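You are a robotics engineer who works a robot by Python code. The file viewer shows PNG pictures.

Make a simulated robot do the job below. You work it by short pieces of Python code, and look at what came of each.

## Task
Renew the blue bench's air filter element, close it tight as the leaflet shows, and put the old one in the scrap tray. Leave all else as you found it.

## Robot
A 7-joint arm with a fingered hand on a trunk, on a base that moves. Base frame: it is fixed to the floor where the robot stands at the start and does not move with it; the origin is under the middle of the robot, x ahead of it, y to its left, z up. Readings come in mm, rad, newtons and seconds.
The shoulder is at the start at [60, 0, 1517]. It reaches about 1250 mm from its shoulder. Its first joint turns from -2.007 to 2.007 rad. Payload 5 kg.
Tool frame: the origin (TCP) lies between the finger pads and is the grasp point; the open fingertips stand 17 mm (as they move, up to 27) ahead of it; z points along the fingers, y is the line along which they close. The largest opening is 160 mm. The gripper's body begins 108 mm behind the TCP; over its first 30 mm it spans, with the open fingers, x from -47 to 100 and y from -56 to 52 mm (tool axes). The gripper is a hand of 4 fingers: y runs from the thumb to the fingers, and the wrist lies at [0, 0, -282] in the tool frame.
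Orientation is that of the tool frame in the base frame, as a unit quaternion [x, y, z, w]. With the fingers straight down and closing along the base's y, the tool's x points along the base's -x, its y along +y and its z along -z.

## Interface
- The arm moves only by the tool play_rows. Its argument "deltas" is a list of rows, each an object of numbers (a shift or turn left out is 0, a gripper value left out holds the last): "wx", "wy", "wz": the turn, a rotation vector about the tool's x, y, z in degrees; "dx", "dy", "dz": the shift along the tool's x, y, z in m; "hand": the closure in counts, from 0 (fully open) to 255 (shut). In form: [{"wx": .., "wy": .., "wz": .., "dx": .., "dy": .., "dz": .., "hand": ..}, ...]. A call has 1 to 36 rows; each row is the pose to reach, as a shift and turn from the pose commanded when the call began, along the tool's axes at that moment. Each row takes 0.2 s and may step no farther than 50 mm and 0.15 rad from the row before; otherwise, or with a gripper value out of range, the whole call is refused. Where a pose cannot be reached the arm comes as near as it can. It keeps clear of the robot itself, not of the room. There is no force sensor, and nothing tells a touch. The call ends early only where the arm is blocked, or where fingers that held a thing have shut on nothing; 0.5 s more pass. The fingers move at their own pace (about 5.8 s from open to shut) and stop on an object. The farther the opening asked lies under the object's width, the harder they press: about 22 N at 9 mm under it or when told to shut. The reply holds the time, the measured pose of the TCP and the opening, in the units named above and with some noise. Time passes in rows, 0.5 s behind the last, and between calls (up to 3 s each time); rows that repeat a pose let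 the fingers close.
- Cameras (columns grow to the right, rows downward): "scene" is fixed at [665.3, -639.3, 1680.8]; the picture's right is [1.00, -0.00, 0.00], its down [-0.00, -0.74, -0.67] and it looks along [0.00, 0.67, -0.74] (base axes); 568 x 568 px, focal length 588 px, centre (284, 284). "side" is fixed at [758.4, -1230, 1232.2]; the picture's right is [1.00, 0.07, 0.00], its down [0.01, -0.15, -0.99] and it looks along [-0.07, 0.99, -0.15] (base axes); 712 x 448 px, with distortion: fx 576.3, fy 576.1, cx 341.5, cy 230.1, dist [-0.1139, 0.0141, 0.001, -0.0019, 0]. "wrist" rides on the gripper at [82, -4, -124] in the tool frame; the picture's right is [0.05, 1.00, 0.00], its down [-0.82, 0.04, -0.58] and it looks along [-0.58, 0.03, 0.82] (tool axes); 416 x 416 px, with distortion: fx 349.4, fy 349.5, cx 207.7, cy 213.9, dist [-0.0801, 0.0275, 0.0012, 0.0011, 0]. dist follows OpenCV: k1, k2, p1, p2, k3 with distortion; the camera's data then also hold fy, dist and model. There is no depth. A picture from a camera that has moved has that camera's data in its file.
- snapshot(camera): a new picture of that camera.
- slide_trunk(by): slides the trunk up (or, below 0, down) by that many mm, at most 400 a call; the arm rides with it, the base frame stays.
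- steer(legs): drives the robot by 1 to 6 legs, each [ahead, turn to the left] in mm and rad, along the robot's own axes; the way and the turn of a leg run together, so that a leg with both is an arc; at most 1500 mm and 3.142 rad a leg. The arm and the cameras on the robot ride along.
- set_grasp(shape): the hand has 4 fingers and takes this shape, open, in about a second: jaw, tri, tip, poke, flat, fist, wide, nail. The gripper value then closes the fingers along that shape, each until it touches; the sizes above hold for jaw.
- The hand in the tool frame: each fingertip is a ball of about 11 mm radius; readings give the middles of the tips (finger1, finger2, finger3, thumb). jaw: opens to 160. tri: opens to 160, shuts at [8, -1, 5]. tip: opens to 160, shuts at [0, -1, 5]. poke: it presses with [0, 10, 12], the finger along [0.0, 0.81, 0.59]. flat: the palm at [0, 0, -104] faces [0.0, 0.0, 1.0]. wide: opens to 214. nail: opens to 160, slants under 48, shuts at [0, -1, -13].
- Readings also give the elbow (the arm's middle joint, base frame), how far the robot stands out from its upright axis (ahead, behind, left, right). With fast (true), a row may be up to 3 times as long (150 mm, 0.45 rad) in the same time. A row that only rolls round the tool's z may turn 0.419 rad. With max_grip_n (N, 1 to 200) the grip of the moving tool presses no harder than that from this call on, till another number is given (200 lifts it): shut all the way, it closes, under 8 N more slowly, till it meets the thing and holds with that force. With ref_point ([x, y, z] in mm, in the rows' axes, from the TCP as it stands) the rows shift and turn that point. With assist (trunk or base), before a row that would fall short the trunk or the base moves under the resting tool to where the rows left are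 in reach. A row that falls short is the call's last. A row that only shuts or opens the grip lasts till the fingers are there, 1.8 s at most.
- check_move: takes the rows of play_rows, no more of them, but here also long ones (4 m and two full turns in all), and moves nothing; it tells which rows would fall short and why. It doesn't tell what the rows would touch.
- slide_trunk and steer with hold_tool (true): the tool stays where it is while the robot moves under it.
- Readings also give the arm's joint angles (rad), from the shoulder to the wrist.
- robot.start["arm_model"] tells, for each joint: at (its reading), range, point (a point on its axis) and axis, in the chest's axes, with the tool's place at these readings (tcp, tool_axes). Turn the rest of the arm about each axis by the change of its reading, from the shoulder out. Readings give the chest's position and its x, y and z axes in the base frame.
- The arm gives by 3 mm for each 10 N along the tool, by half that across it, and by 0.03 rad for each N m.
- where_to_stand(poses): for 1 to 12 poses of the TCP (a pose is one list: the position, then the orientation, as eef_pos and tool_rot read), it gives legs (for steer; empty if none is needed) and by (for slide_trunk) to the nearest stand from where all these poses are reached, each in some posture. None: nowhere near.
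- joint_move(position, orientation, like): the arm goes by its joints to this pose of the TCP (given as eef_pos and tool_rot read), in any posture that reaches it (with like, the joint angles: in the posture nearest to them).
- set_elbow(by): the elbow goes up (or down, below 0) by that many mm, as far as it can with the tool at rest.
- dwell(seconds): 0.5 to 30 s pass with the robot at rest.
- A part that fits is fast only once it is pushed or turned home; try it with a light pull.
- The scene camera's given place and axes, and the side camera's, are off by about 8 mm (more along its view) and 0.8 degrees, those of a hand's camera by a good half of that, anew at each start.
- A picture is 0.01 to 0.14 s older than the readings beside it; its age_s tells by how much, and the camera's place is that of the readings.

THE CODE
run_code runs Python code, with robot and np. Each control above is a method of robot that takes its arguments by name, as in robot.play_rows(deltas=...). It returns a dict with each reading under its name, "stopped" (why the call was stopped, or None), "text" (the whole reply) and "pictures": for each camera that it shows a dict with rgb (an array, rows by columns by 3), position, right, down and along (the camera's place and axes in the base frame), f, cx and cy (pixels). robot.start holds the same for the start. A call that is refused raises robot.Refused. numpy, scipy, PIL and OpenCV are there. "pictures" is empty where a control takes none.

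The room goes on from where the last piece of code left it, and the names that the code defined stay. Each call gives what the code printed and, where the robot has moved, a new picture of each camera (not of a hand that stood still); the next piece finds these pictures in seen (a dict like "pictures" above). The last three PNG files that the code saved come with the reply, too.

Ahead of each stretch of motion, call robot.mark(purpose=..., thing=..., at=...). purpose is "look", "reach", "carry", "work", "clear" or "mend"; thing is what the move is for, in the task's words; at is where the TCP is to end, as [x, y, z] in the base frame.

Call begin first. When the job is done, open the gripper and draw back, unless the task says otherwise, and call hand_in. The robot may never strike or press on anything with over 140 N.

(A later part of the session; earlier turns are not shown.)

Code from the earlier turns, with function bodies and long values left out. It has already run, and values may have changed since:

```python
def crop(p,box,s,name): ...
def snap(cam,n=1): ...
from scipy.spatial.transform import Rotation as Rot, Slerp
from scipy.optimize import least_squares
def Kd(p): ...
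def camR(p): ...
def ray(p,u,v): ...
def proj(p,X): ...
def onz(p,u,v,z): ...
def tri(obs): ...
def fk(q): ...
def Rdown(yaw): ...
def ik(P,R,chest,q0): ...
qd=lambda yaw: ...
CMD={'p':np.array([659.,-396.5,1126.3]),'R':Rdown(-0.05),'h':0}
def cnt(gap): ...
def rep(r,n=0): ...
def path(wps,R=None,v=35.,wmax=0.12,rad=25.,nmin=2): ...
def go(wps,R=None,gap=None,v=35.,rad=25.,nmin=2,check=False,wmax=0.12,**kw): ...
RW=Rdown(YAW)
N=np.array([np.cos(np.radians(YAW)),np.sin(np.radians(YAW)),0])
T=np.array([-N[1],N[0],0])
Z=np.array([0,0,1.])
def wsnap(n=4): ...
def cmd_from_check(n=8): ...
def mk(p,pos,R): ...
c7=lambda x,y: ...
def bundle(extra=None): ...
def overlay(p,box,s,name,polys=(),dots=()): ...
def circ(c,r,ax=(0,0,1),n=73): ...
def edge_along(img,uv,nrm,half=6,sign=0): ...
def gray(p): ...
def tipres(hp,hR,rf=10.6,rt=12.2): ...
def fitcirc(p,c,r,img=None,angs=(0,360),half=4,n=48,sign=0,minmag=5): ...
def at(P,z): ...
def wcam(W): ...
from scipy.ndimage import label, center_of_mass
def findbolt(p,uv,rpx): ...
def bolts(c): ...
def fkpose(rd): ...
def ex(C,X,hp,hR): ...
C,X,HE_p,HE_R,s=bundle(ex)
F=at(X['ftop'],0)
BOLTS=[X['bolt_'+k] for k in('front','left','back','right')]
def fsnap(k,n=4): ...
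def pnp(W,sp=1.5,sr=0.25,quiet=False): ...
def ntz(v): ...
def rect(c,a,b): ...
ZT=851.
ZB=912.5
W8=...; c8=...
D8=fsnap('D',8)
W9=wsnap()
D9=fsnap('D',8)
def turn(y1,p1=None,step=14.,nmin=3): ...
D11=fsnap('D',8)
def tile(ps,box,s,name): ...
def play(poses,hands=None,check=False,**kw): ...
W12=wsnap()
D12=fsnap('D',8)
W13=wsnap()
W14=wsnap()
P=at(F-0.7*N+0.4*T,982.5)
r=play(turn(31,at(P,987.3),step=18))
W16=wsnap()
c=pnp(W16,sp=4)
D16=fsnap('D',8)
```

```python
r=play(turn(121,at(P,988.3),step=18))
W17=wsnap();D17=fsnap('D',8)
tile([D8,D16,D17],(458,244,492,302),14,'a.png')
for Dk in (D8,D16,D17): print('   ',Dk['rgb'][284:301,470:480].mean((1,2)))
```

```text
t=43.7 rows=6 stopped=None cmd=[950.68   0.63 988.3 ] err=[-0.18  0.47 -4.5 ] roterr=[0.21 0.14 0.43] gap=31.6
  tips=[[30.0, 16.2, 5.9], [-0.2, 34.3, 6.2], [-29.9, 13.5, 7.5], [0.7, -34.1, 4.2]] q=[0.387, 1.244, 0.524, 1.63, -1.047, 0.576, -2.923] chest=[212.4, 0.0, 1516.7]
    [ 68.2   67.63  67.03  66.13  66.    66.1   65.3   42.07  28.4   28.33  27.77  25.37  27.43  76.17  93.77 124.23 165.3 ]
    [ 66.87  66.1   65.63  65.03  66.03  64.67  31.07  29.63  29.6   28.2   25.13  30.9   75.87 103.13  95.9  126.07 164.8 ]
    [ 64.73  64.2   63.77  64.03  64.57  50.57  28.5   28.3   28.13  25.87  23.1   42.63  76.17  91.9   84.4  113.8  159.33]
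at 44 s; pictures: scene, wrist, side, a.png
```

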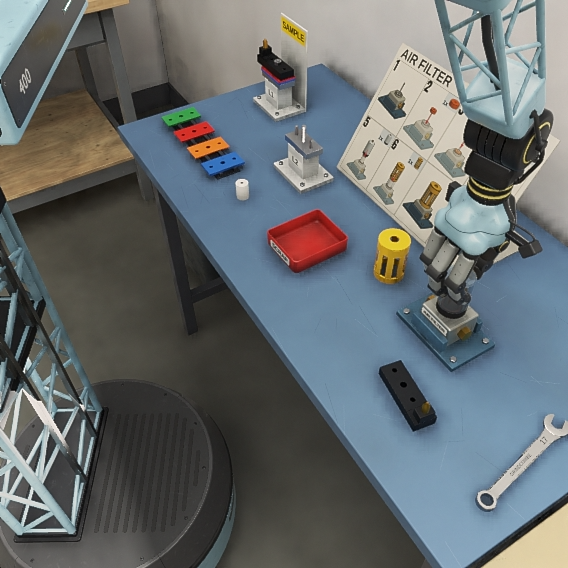

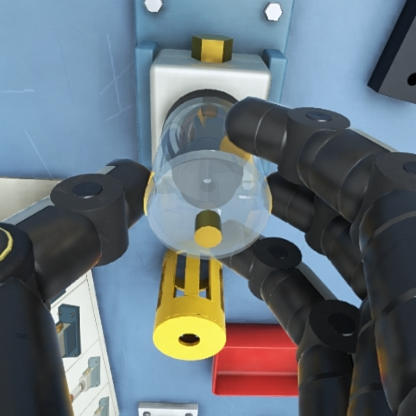

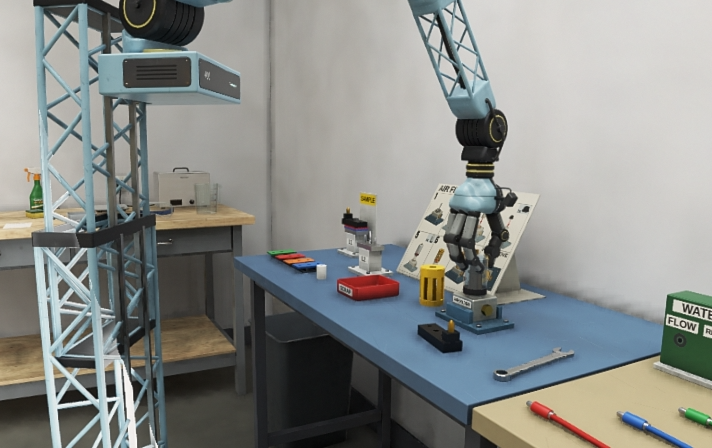

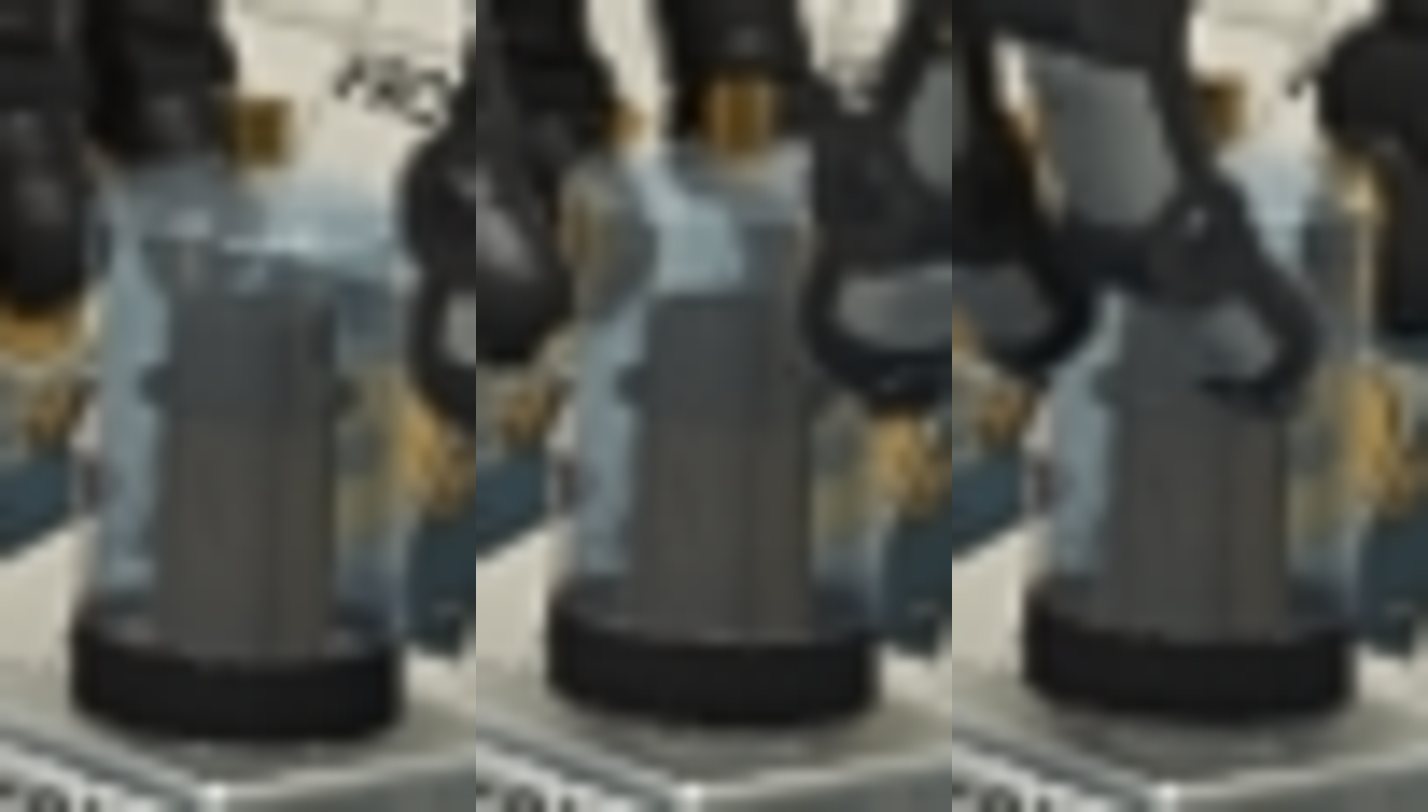

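```python
def collar(Dk):
    v=Dk['rgb'][280:296,470:480].mean((1,2));hi=np.median(v[:4]);lo=28*hi/66
    i=np.argmax(v<lo+0.25*(hi-lo));seg=np.clip((v[max(0,i-3):i+1]-lo)/(v[max(0,i-3)]-lo),0,1)
    return 280+max(0,i-3)+seg.sum()
MMPX=2.2
def rise(Dk): return (collar(D8)-collar(Dk))*MMPX
print([round(rise(k),2) for k in (D9,D11,D12,D16,D17)])
P=at(P,985.2)
robot.mark(purpose="work",thing="air filter's clear bowl",at=at(P,990).tolist())
r=play([(P,CMD['R']),(P,CMD['R'])],[255,cnt(66)])
assert r['finger_gap']>60
r=play(turn(-209,P,step=22))
r=play([(P,CMD['R'])],[255],max_grip_n=22)
W18=wsnap()
r=play(turn(-29,at(P,989.7),step=18))
W19=wsnap();D19=fsnap('D',8);print('rise',rise(D19),'expected',600/120)
tile([D8,D17,D19],(458,244,492,302),14,'a.png')
```

```text
[np.float64(-0.05), np.float64(0.52), np.float64(0.85), np.float64(2.8), np.float64(3.69)]
t=45.5 rows=2 stopped=None cmd=[950.68   0.63 985.2 ] err=[-1.78 -2.53  0.6 ] roterr=[ 0.16  0.04 -0.08] gap=71.6
  tips=[[29.3, 43.9, 6.2], [-0.2, 49.0, 6.2], [-29.8, 43.5, 5.5], [-0.7, -49.3, 4.8]] q=[0.387, 1.244, 0.522, 1.63, -1.045, 0.574, -2.918] chest=[212.4, 1.1, 1516.4]
t=49.4 rows=16 stopped=None cmd=[950.68   0.63 985.2 ] err=[-1.38 -2.23  0.8 ] roterr=[-0.08  0.14 -0.07] gap=66.3
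  tips=[[29.3, 43.9, 6.2], [-0.1, 43.8, 6.4], [-30.4, 43.3, 6.0], [-0.1, -46.2, 3.5]] q=[-0.375, 1.244, -0.522, 1.627, 1.037, 0.579, 1.318] chest=[212.7, 2.6, 1517.5]
t=52.7 rows=1 stopped=None cmd=[950.68   0.63 985.2 ] err=[-1.28 -2.73  0.5 ] roterr=[-0.19  0.17 -0.07] gap=33.4
  tips=[[30.3, 11.0, 5.8], [0.0, 32.5, 6.2], [-30.4, 16.3, 6.1], [0.3, -34.3, 4.2]] q=[-0.375, 1.246, -0.522, 1.625, 1.037, 0.579, 1.318] chest=[211.9, 0.5, 1516.8]
t=55.3 rows=11 stopped=None cmd=[950.68   0.63 989.7 ] err=[-1.48 -0.93 -2.1 ] roterr=[ 0.08 -0.14  0.29] gap=33.5
  tips=[[30.3, 11.0, 5.8], [0.0, 32.5, 6.2], [-30.4, 16.3, 6.1], [0.3, -34.3, 4.2]] q=[0.037, 1.143, 0.042, 1.635, -0.112, 0.361, -0.979] chest=[212.2, 0.7, 1516.6]
rise 5.157073801482682 expected 5.0
at 55 s; pictures: scene, wrist, side, a.png
```

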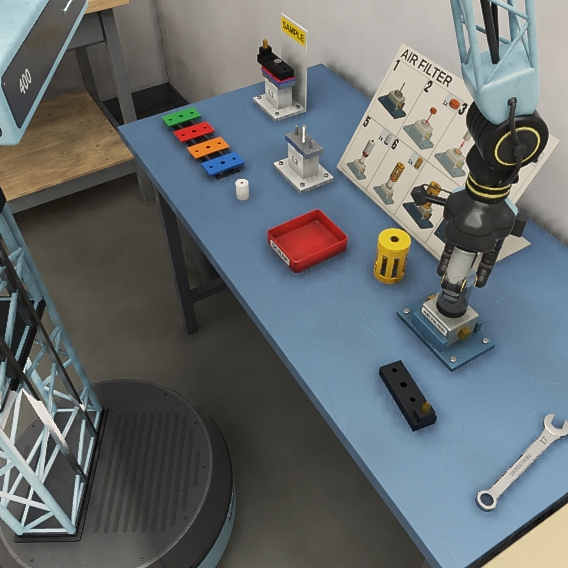

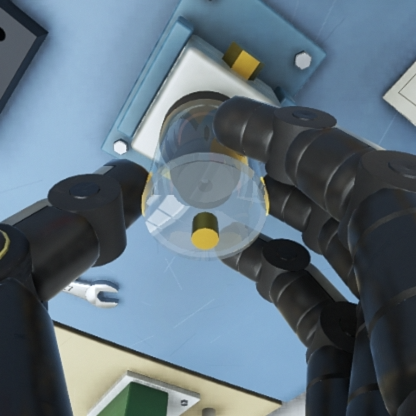

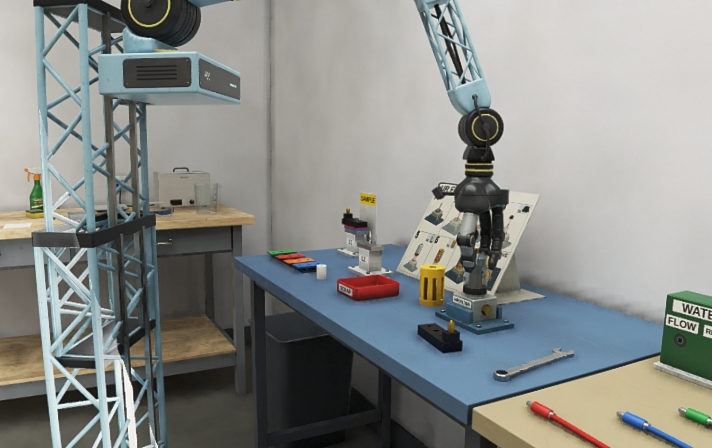

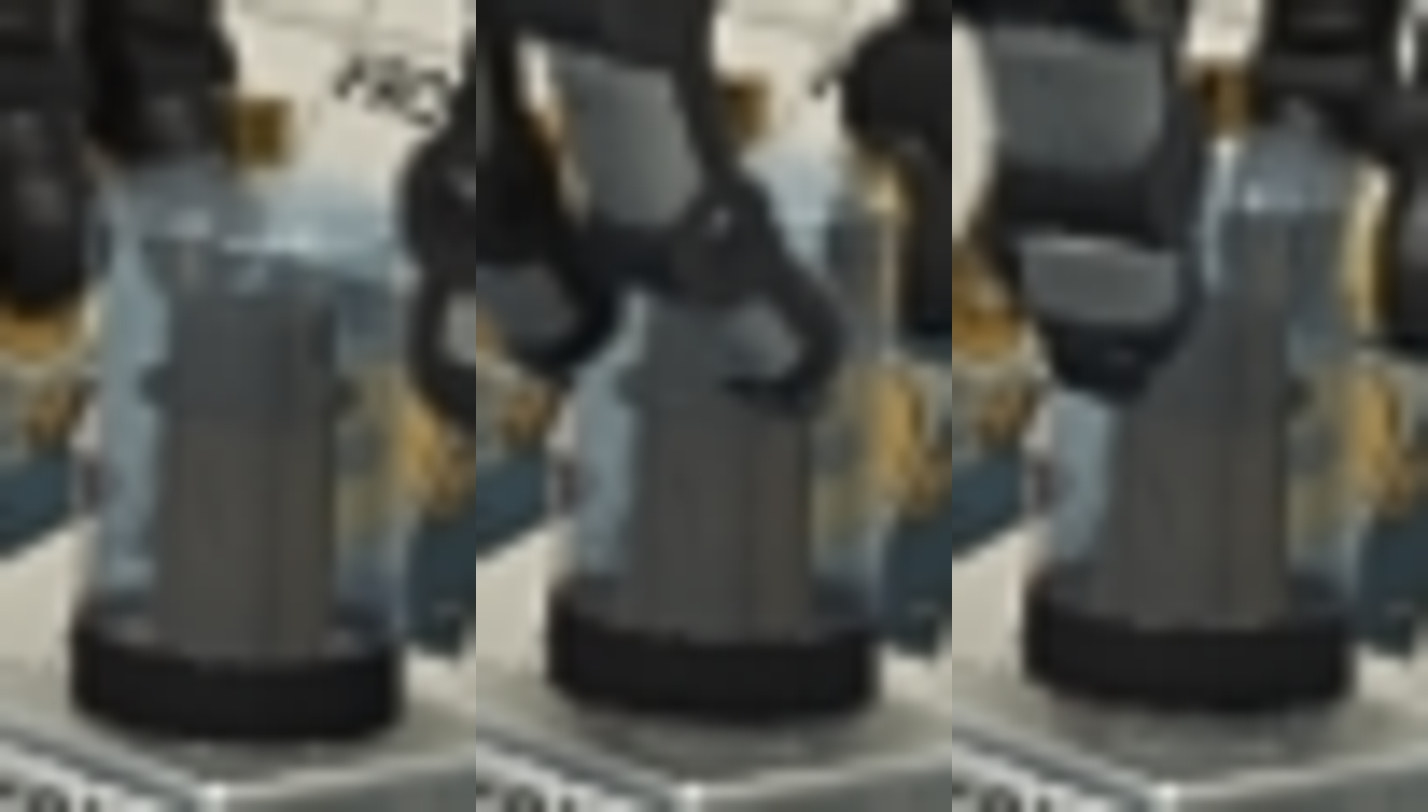

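```python
r=play(turn(121,at(F,991.7),step=18))
W20=wsnap();D20=fsnap('D',8);print('rise',rise(D20),'expected',750/120)
tile([D8,D19,D20],(458,244,492,302),14,'a.png')
```

```text
t=57.8 rows=10 stopped=None cmd=[951.49   0.64 991.7 ] err=[ 0.01 -0.44  1.  ] roterr=[-0.21 -0.14 -0.23] gap=32.8
  tips=[[30.3, 10.9, 6.6], [0.0, 32.5, 6.2], [-30.4, 16.3, 6.1], [0.3, -34.3, 4.2]] q=[0.386, 1.232, 0.522, 1.635, -1.04, 0.578, -2.915] chest=[212.0, 0.6, 1517.3]
rise 11.427050162331797 expected 6.25
at 58 s; pictures: scene, wrist, side, a.png
```

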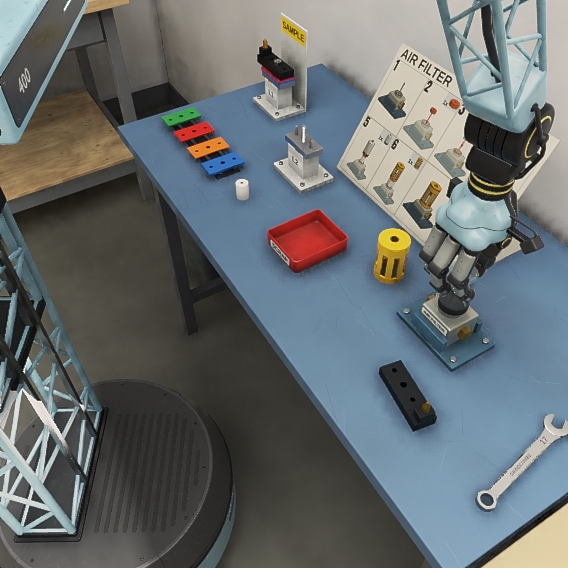

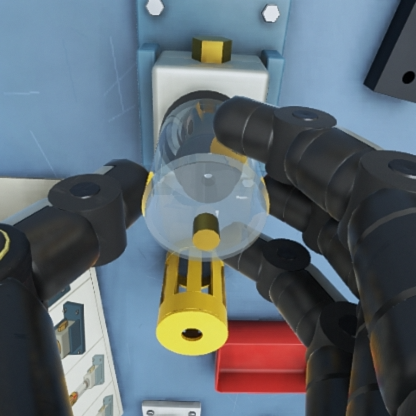

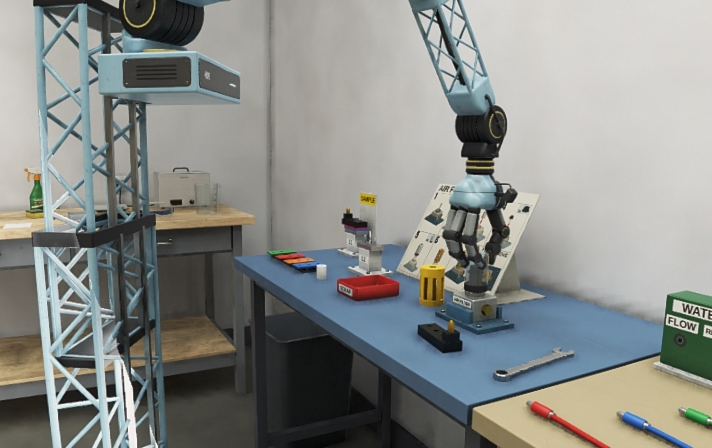

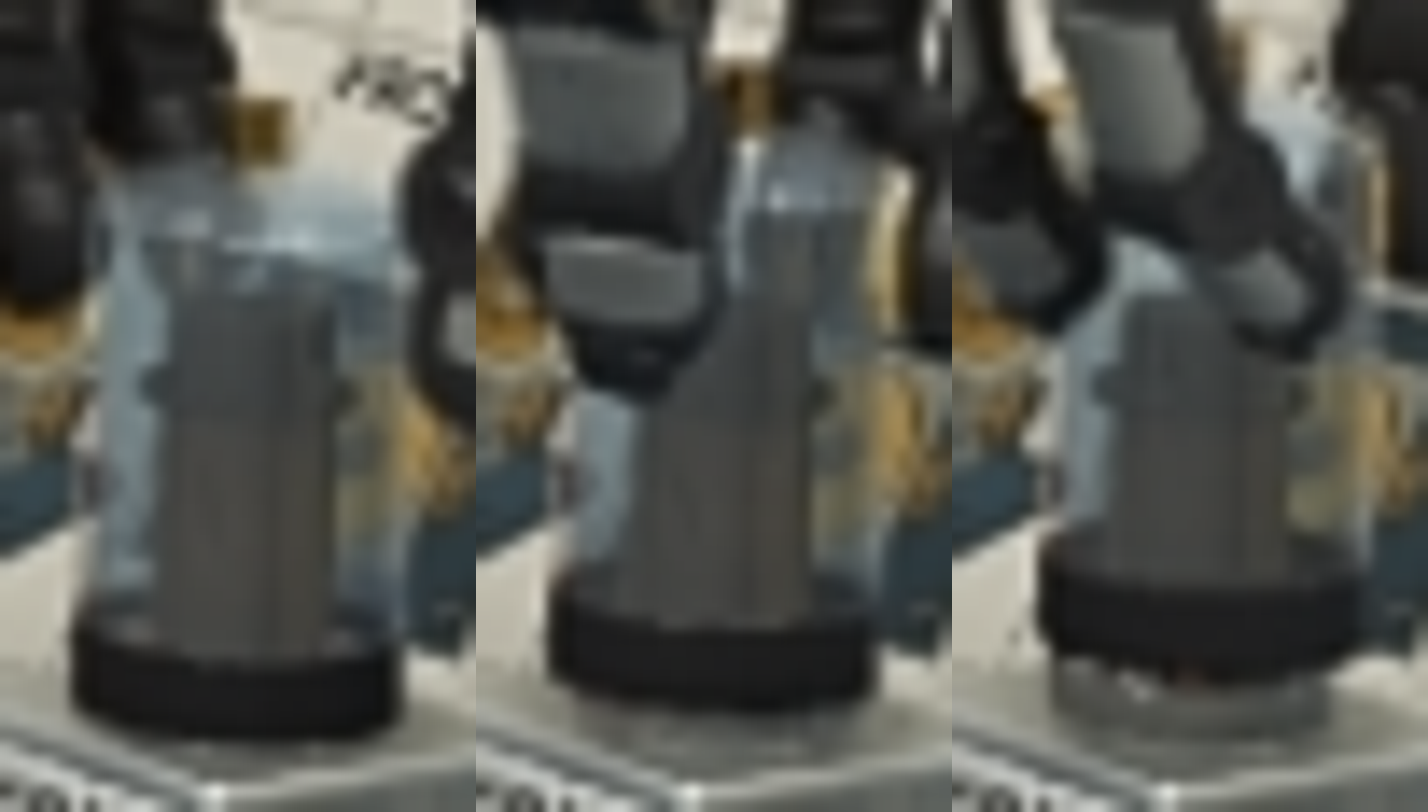

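```python
def tcam(W): return mk(W,RW@HE_p,RW@HE_R)   # camera in a frame with the TCP at 0 and the work orientation
def nipple(W,z):
    c=tcam(W);im=W['rgb'].astype(float);m=(im[...,0]-im[...,2]>60)&(im[...,0]>150);m[:190]=0;m[265:]=0;m[:,:185]=0;m[:,232:]=0
    L,n=label(m);k=np.bincount(L[L>0]).argmax();cy,cx=center_of_mass(L==k);P0=onz(c,cx+.5,cy+.5,z)
    cc,rr,e,_=fitcirc(c,P0,5,half=3);return ntz(cc),rr
for nme,W,dz in(('W9',W9,980.5),('W16',W16,983.9-2.75),('W18',W18,982),('W19',W19,982),('W20',W20,982)):
    c=tcam(W);zb=ZB-dz;E=fitcirc(c,zb*Z,25.5,img=gray(W),angs=(165,255),sign=1,half=5,n=24)[3];Pz=np.array([onz(c,*e,zb) for e in E])
    s=least_squares(lambda x:np.linalg.norm(Pz[:,:2]-x,axis=1)-25.5,[0,0],loss='soft_l1',f_scale=.2)
    print(nme,nipple(W,1006.9-dz),ntz(np.r_[s.x,zb]))
PB=F-105*N+165*T
robot.mark(purpose="carry",thing="air filter's clear bowl",at=at(PB,920).tolist())
ps=path([at(F,1085),at(PB,1085),at(PB,926)],RW,v=26,rad=[28,70])
def retime(ps,y0,y1,i0,i1):
    out=[]
    for i,(p,R) in enumerate(ps):
        x=np.clip((i+1-i0)/(i1-i0),0,1);x=0.5*x+0.5*x*x*(3-2*x);out.append((p,Rdown(y0+(y1-y0)*x)))
    return out
ps=retime(ps,121,31,5,len(ps)-1)+[(at(PB,922.3),RW),(at(PB,920),RW)]
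print(len(ps),play(ps,check=True)['text'])
r=play(ps)
W21=wsnap();c=wcam(W21)
overlay(c,(0,0,416,416),3,'a.png',[circ(at(PB,ZT+76.8),25.5),circ(at(PB,ZT),25.5)])
D21=fsnap('D',8);overlay(D21,(380,230,510,340),9,'b.png',[circ(at(PB,ZT),25.5)])
S21=fsnap('S',8);overlay(S21,(410,255,500,345),11,'c.png')
```

```text
W9 (array([-0.82,  0.06, 26.4 ]), np.float64(4.963039562903768)) [ -1.29  -0.17 -68.  ]
W16 (array([ 0.14,  0.47, 25.75]), np.float64(4.948000576961078)) [ -0.47   0.15 -68.65]
W18 (array([ 2.35, -0.1 , 24.9 ]), np.float64(4.994175072337626)) [  0.97  -0.91 -69.5 ]
W19 (array([ 2.02, -0.23, 24.9 ]), np.float64(4.99035102071307)) [  0.76  -0.59 -69.5 ]
W20 (array([ 2.51,  0.17, 24.9 ]), np.float64(4.9968672308299436)) [  0.47  -0.98 -69.5 ]
24 every row is in reach
fingertips at the last pose, as now bent (base frame): [[745.0, 82.0, 913.0], [760.0, 116.0, 914.0], [794.0, 117.0, 914.0], [795.0, 58.0, 916.0]]
t=63.0 rows=24 stopped=None cmd=[776.5  88.  920. ] err=[-0.7  0.3  0.2] roterr=[-0.03  0.11  0.21] gap=33.1
  tips=[[30.3, 10.9, 6.6], [0.0, 32.5, 6.2], [-30.4, 16.3, 6.1], [-0.6, -35.6, 3.9]] q=[-0.183, 1.185, -0.017, 1.979, -0.698, -0.03, -1.237] chest=[213.4, -1.0, 1515.5]
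at 63 s; pictures: scene, wrist, side, a.png, b.png, c.png
```

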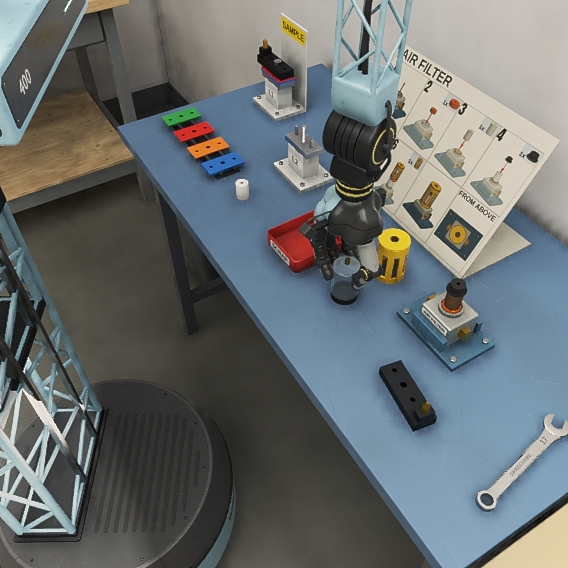

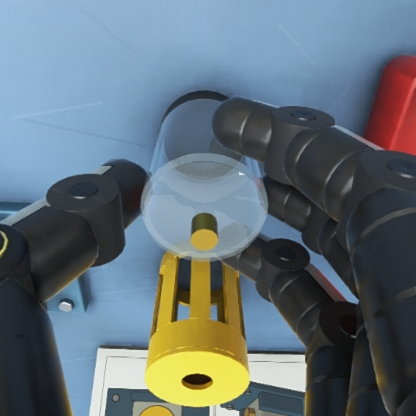

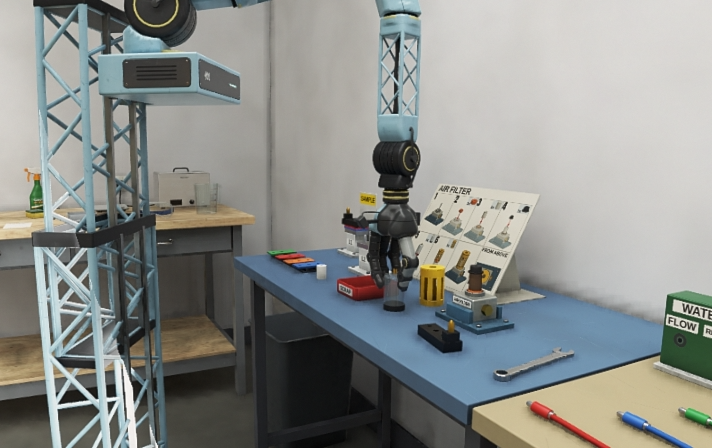

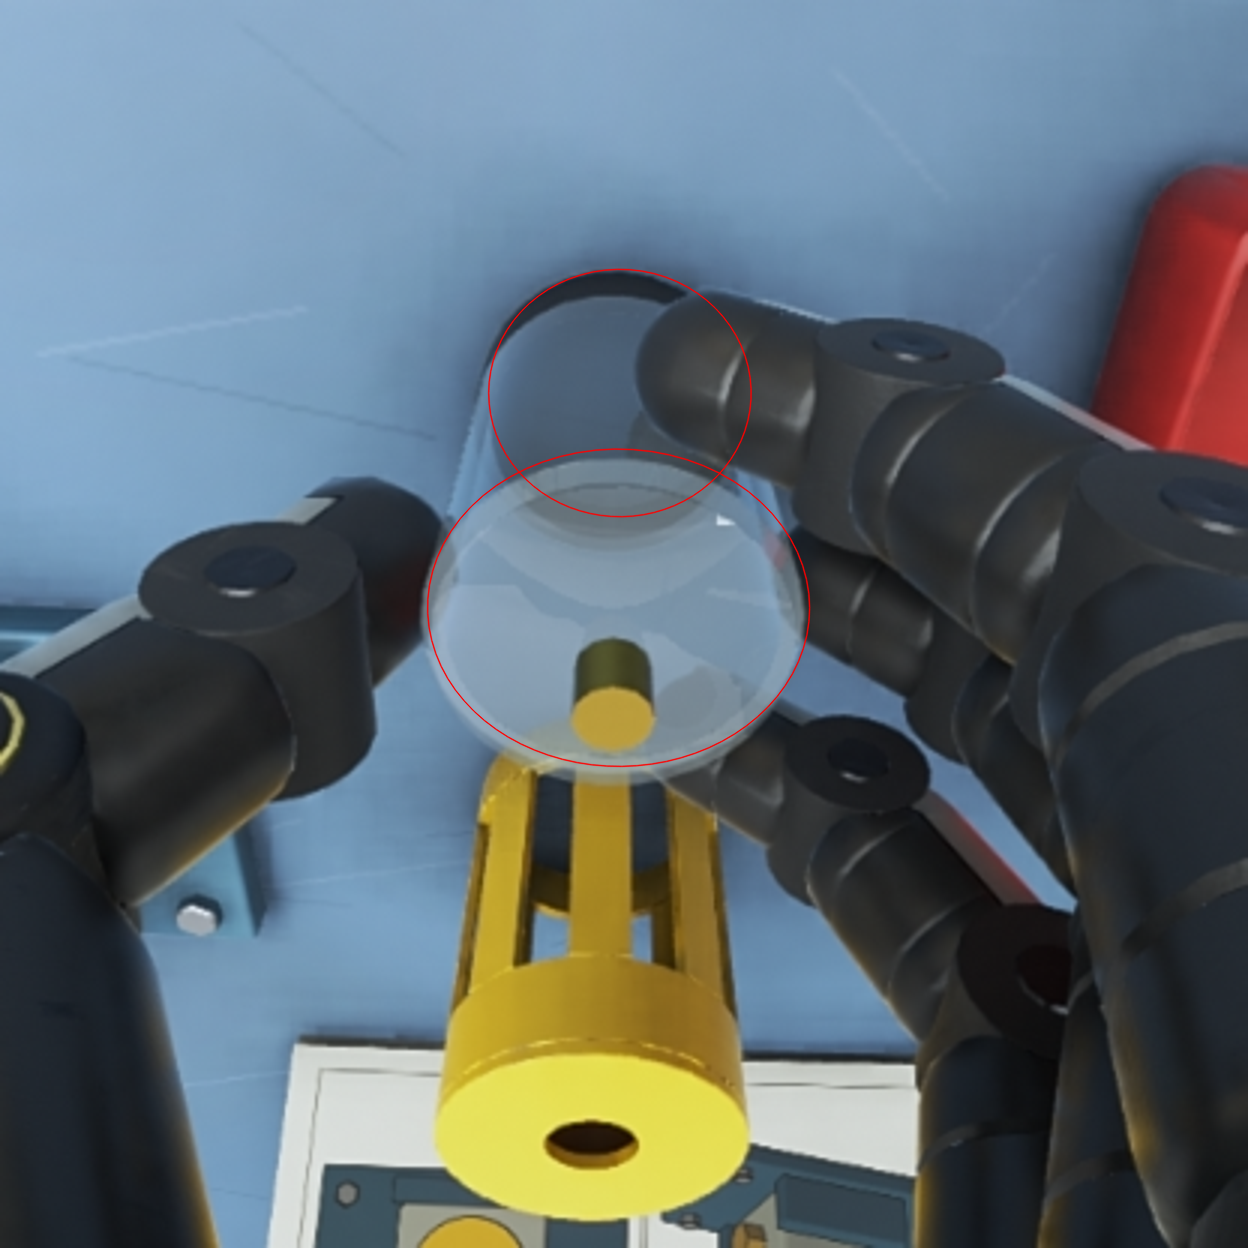

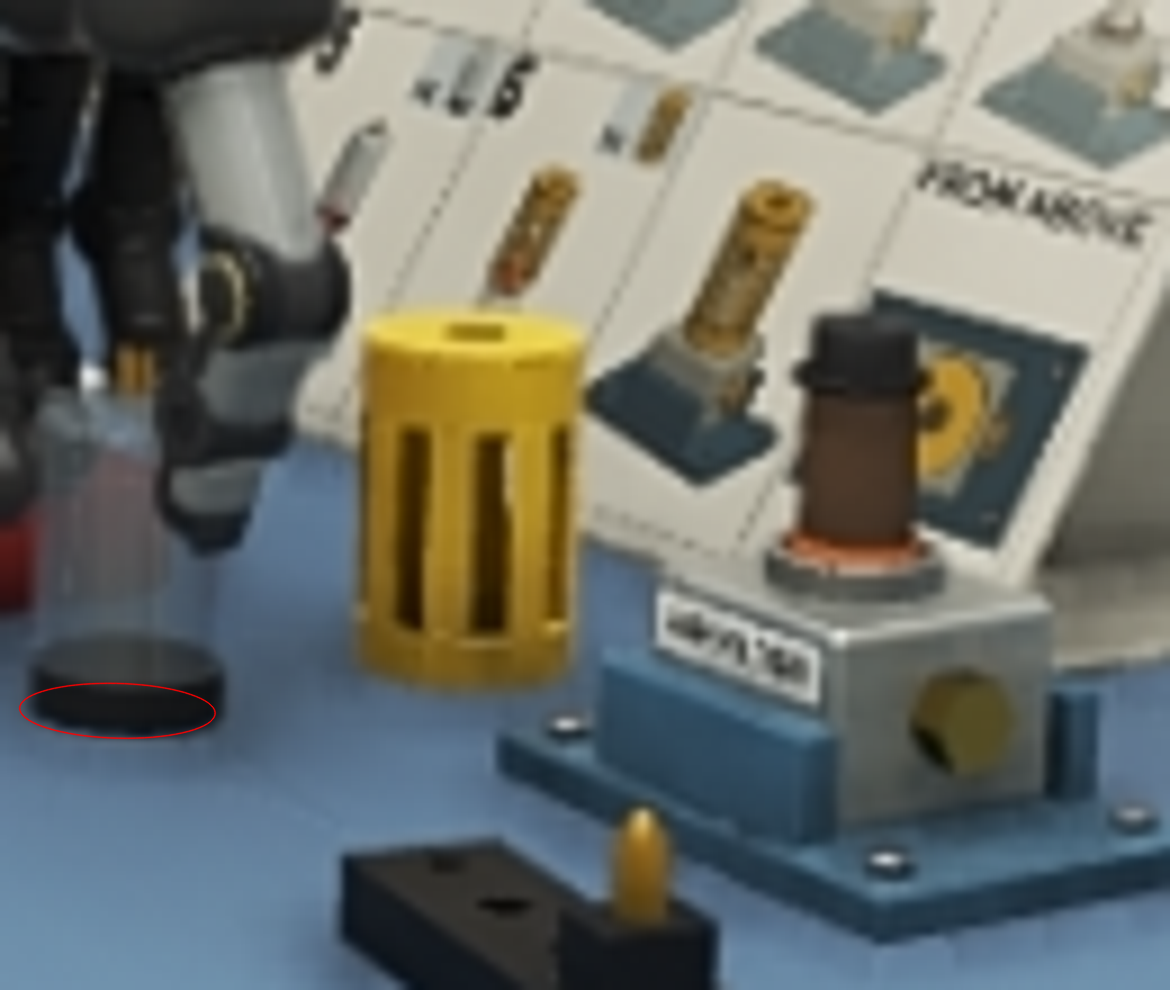

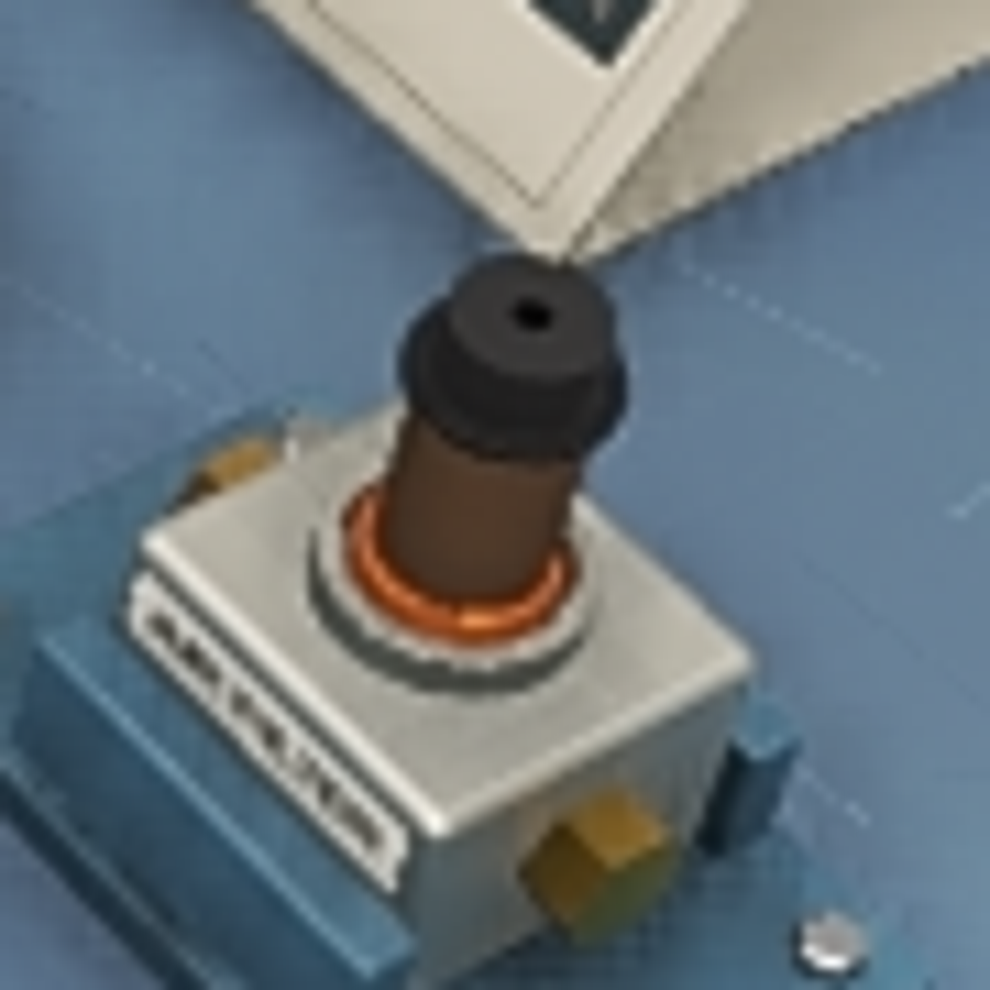

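```python
robot.mark(purpose="clear",thing="air filter's clear bowl",at=at(PB,920).tolist())
r=play([(CMD['p'],RW)],[cnt(72)])
assert r['finger_gap']>60
r=robot.set_grasp(shape='tip');rep(r)
W22=wsnap();print(nipple(W22,ZT+94.4-920))
c=wcam(W22);overlay(c,(0,0,416,416),3,'a.png',[circ(at(PB,ZT+76.8),25.5),circ(at(PB,ZT),25.5)])
print('nut top',tri([(S21,410+532/11,255+313/11),(c8,619/3,560/3)]))
polys=[circ(at(F,975.5),13),circ(at(F,962),16.5),circ(at(F,959),16.5),circ(at(F,922.5),14),circ(at(F,922.5),17),circ(at(F,919),22),circ(at(F,ZB),22)]
overlay(D21,(455,255,495,305),20,'b.png',polys);overlay(S21,(430,270,480,325),18,'c.png',polys)
```

```text
t=65.2 rows=1 stopped=None cmd=[776.5  88.  920. ] err=[-0.8  0.5  0.6] roterr=[-0.03  0.11  0.21] gap=73.5
  tips=[[29.7, 46.6, 6.2], [0.3, 46.4, 6.6], [-30.0, 46.9, 5.9], [0.9, -49.4, 3.8]] q=[-0.183, 1.185, -0.019, 1.979, -0.698, -0.03, -1.237] chest=[213.3, -0.8, 1515.5]
t=66.1 rows=0 stopped=None cmd=[776.5  88.  920. ] err=[-0.8  0.5  0.7] roterr=[-0.03  0.11  0.21] gap=159.9
  tips=[[30.6, 117.0, -9.6], [0.1, 90.3, 7.4], [-30.3, 119.4, -9.5], [0.7, -90.5, 5.2]] q=[-0.183, 1.185, -0.017, 1.979, -0.698, -0.03, -1.237] chest=[213.3, -0.8, 1515.5]
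(array([ 1.49,  6.19, 25.4 ]), np.float64(4.92133295243824))
nut top (array([951.35,   0.8 , 976.  ]), [0.6, 0.6])
at 66 s; pictures: scene, wrist, side, a.png, b.png, c.png
```

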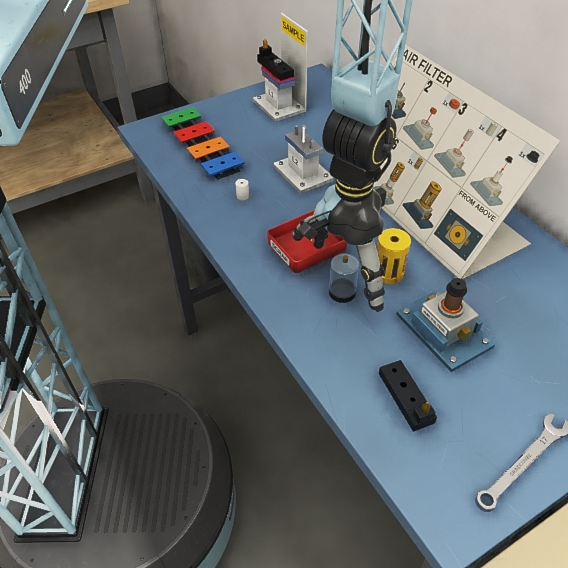

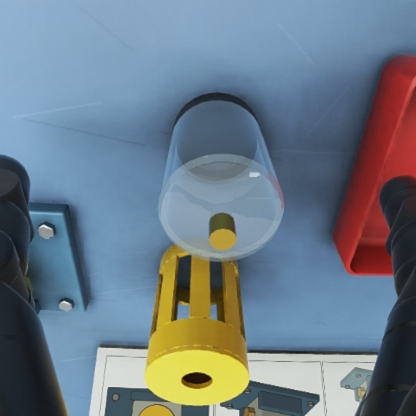

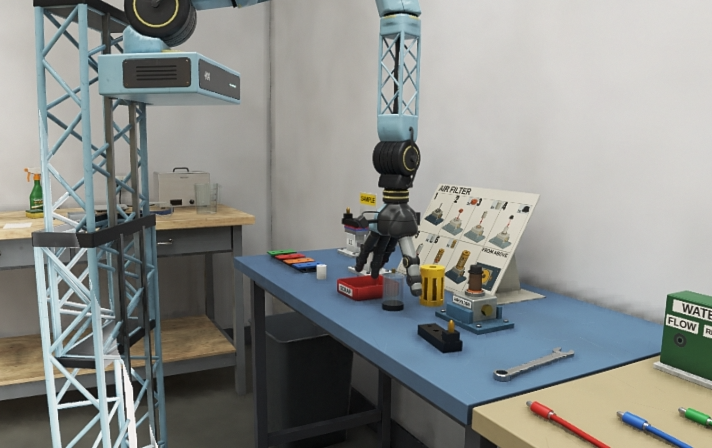

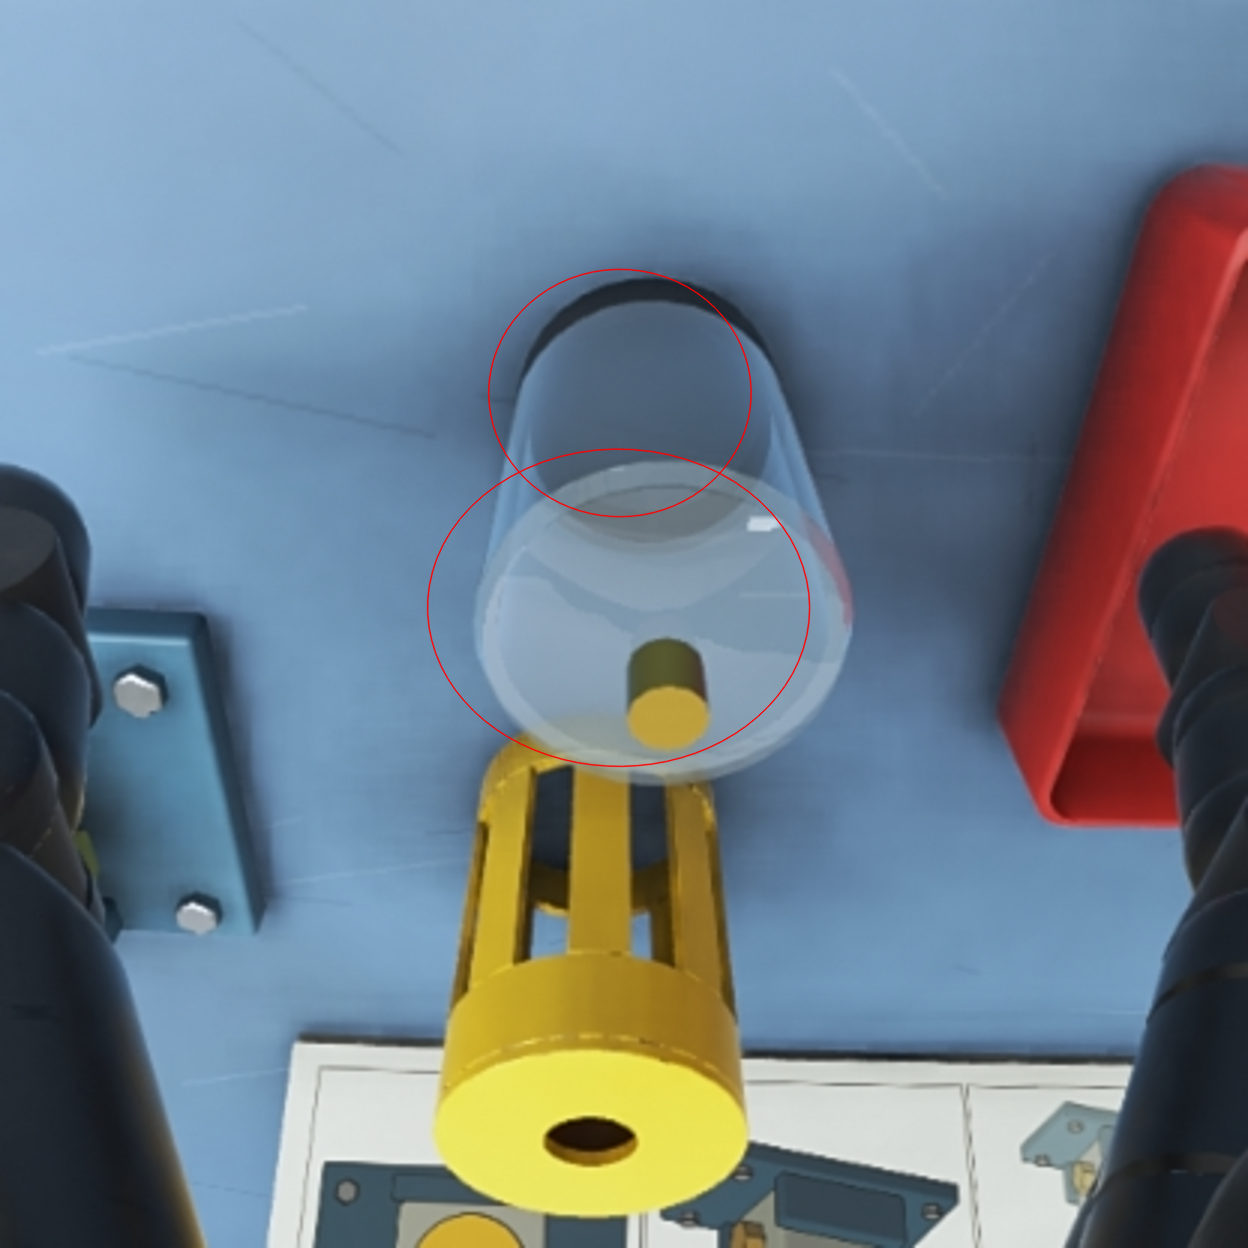

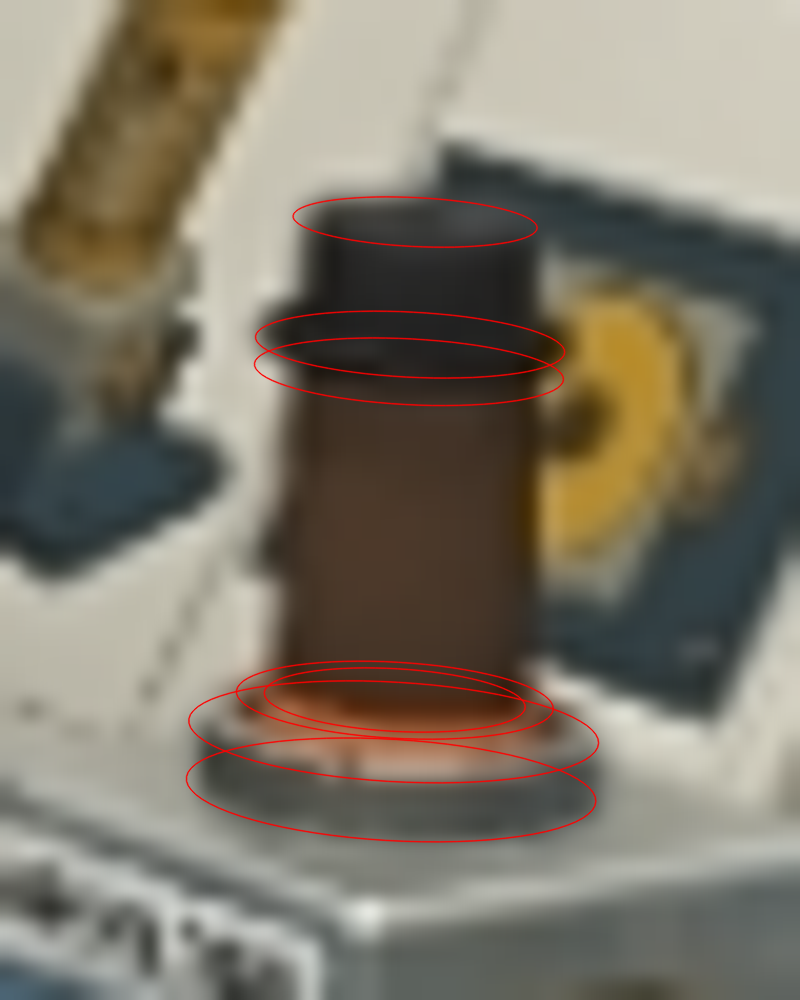

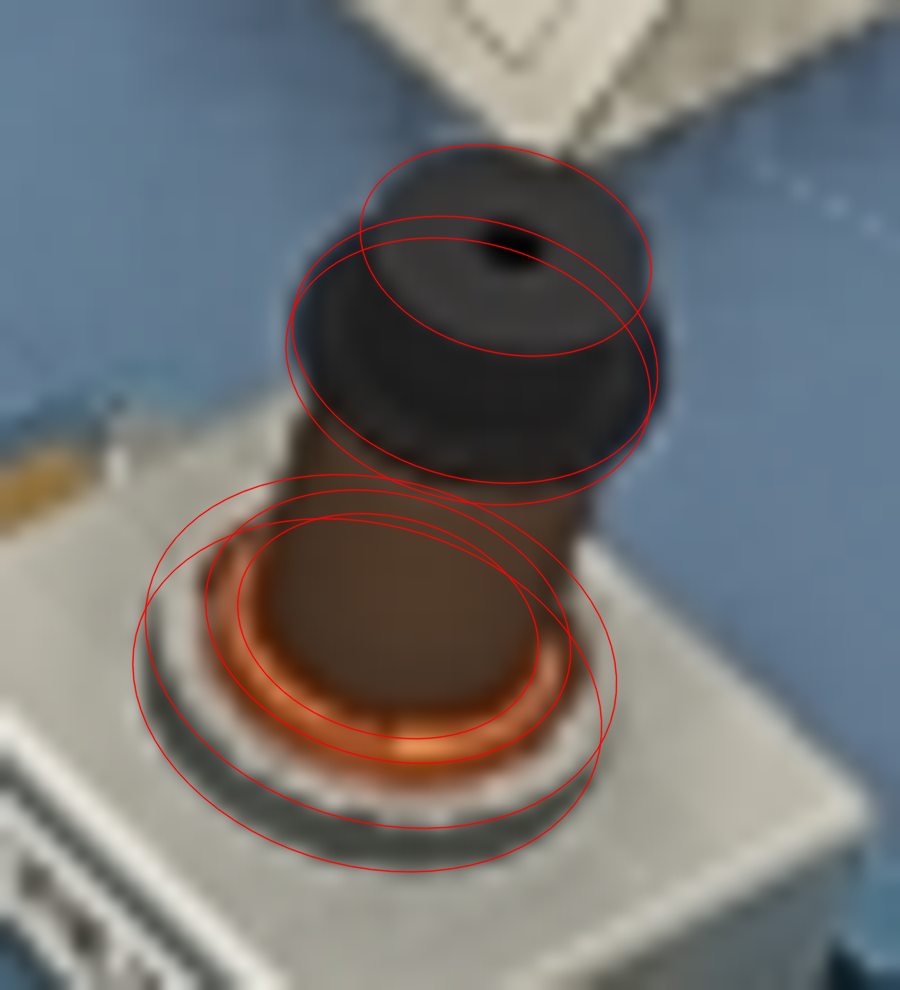

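```python
PB2=PB+1.5*N+6.2*T
NP=at(F-0.4*N+0.5*T,977.5)
robot.mark(purpose="reach",thing="black nut on the filter element",at=NP.tolist())
r=go([at(PB,1020),at(NP,1020),NP],RW,gap=44,v=25,rad=[45,22])
W23=wsnap();c23=c=pnp(W23)
polys=[circ(at(F,976),12.5),circ(at(F,963),17),circ(at(F,ZB),22)]
overlay(c,(0,0,416,416),3,'a.png',polys,BOLTS)
cc,rr,e,_=fitcirc(c,at(F,976),3,half=3);print(ntz(cc-F),rr,e)
```

```text
t=70.0 rows=17 stopped=None cmd=[950.89   0.87 977.5 ] err=[-0.39 -0.37  0.9 ] roterr=[-0.03  0.11  0.21] gap=45.8
  tips=[[29.3, 122.5, -12.7], [0.1, 31.6, 6.1], [-29.7, 125.6, -15.0], [-0.5, -34.7, 3.6]] q=[0.237, 1.196, 0.314, 1.62, -0.724, 0.447, -1.555] chest=[213.0, -1.0, 1515.5]
pnp ['bolt_front', 'bolt_left', 'bolt_back', 'bolt_right'] err(N,T,Z) [0.51 0.8  0.18] rot [ 0.09 -0.12  0.29] res 0.13945157280615206
[ -0.7    0.43 976.  ] 3.2400393121640008 0.03129553493392989
at 70 s; pictures: scene, wrist, side, a.png
```

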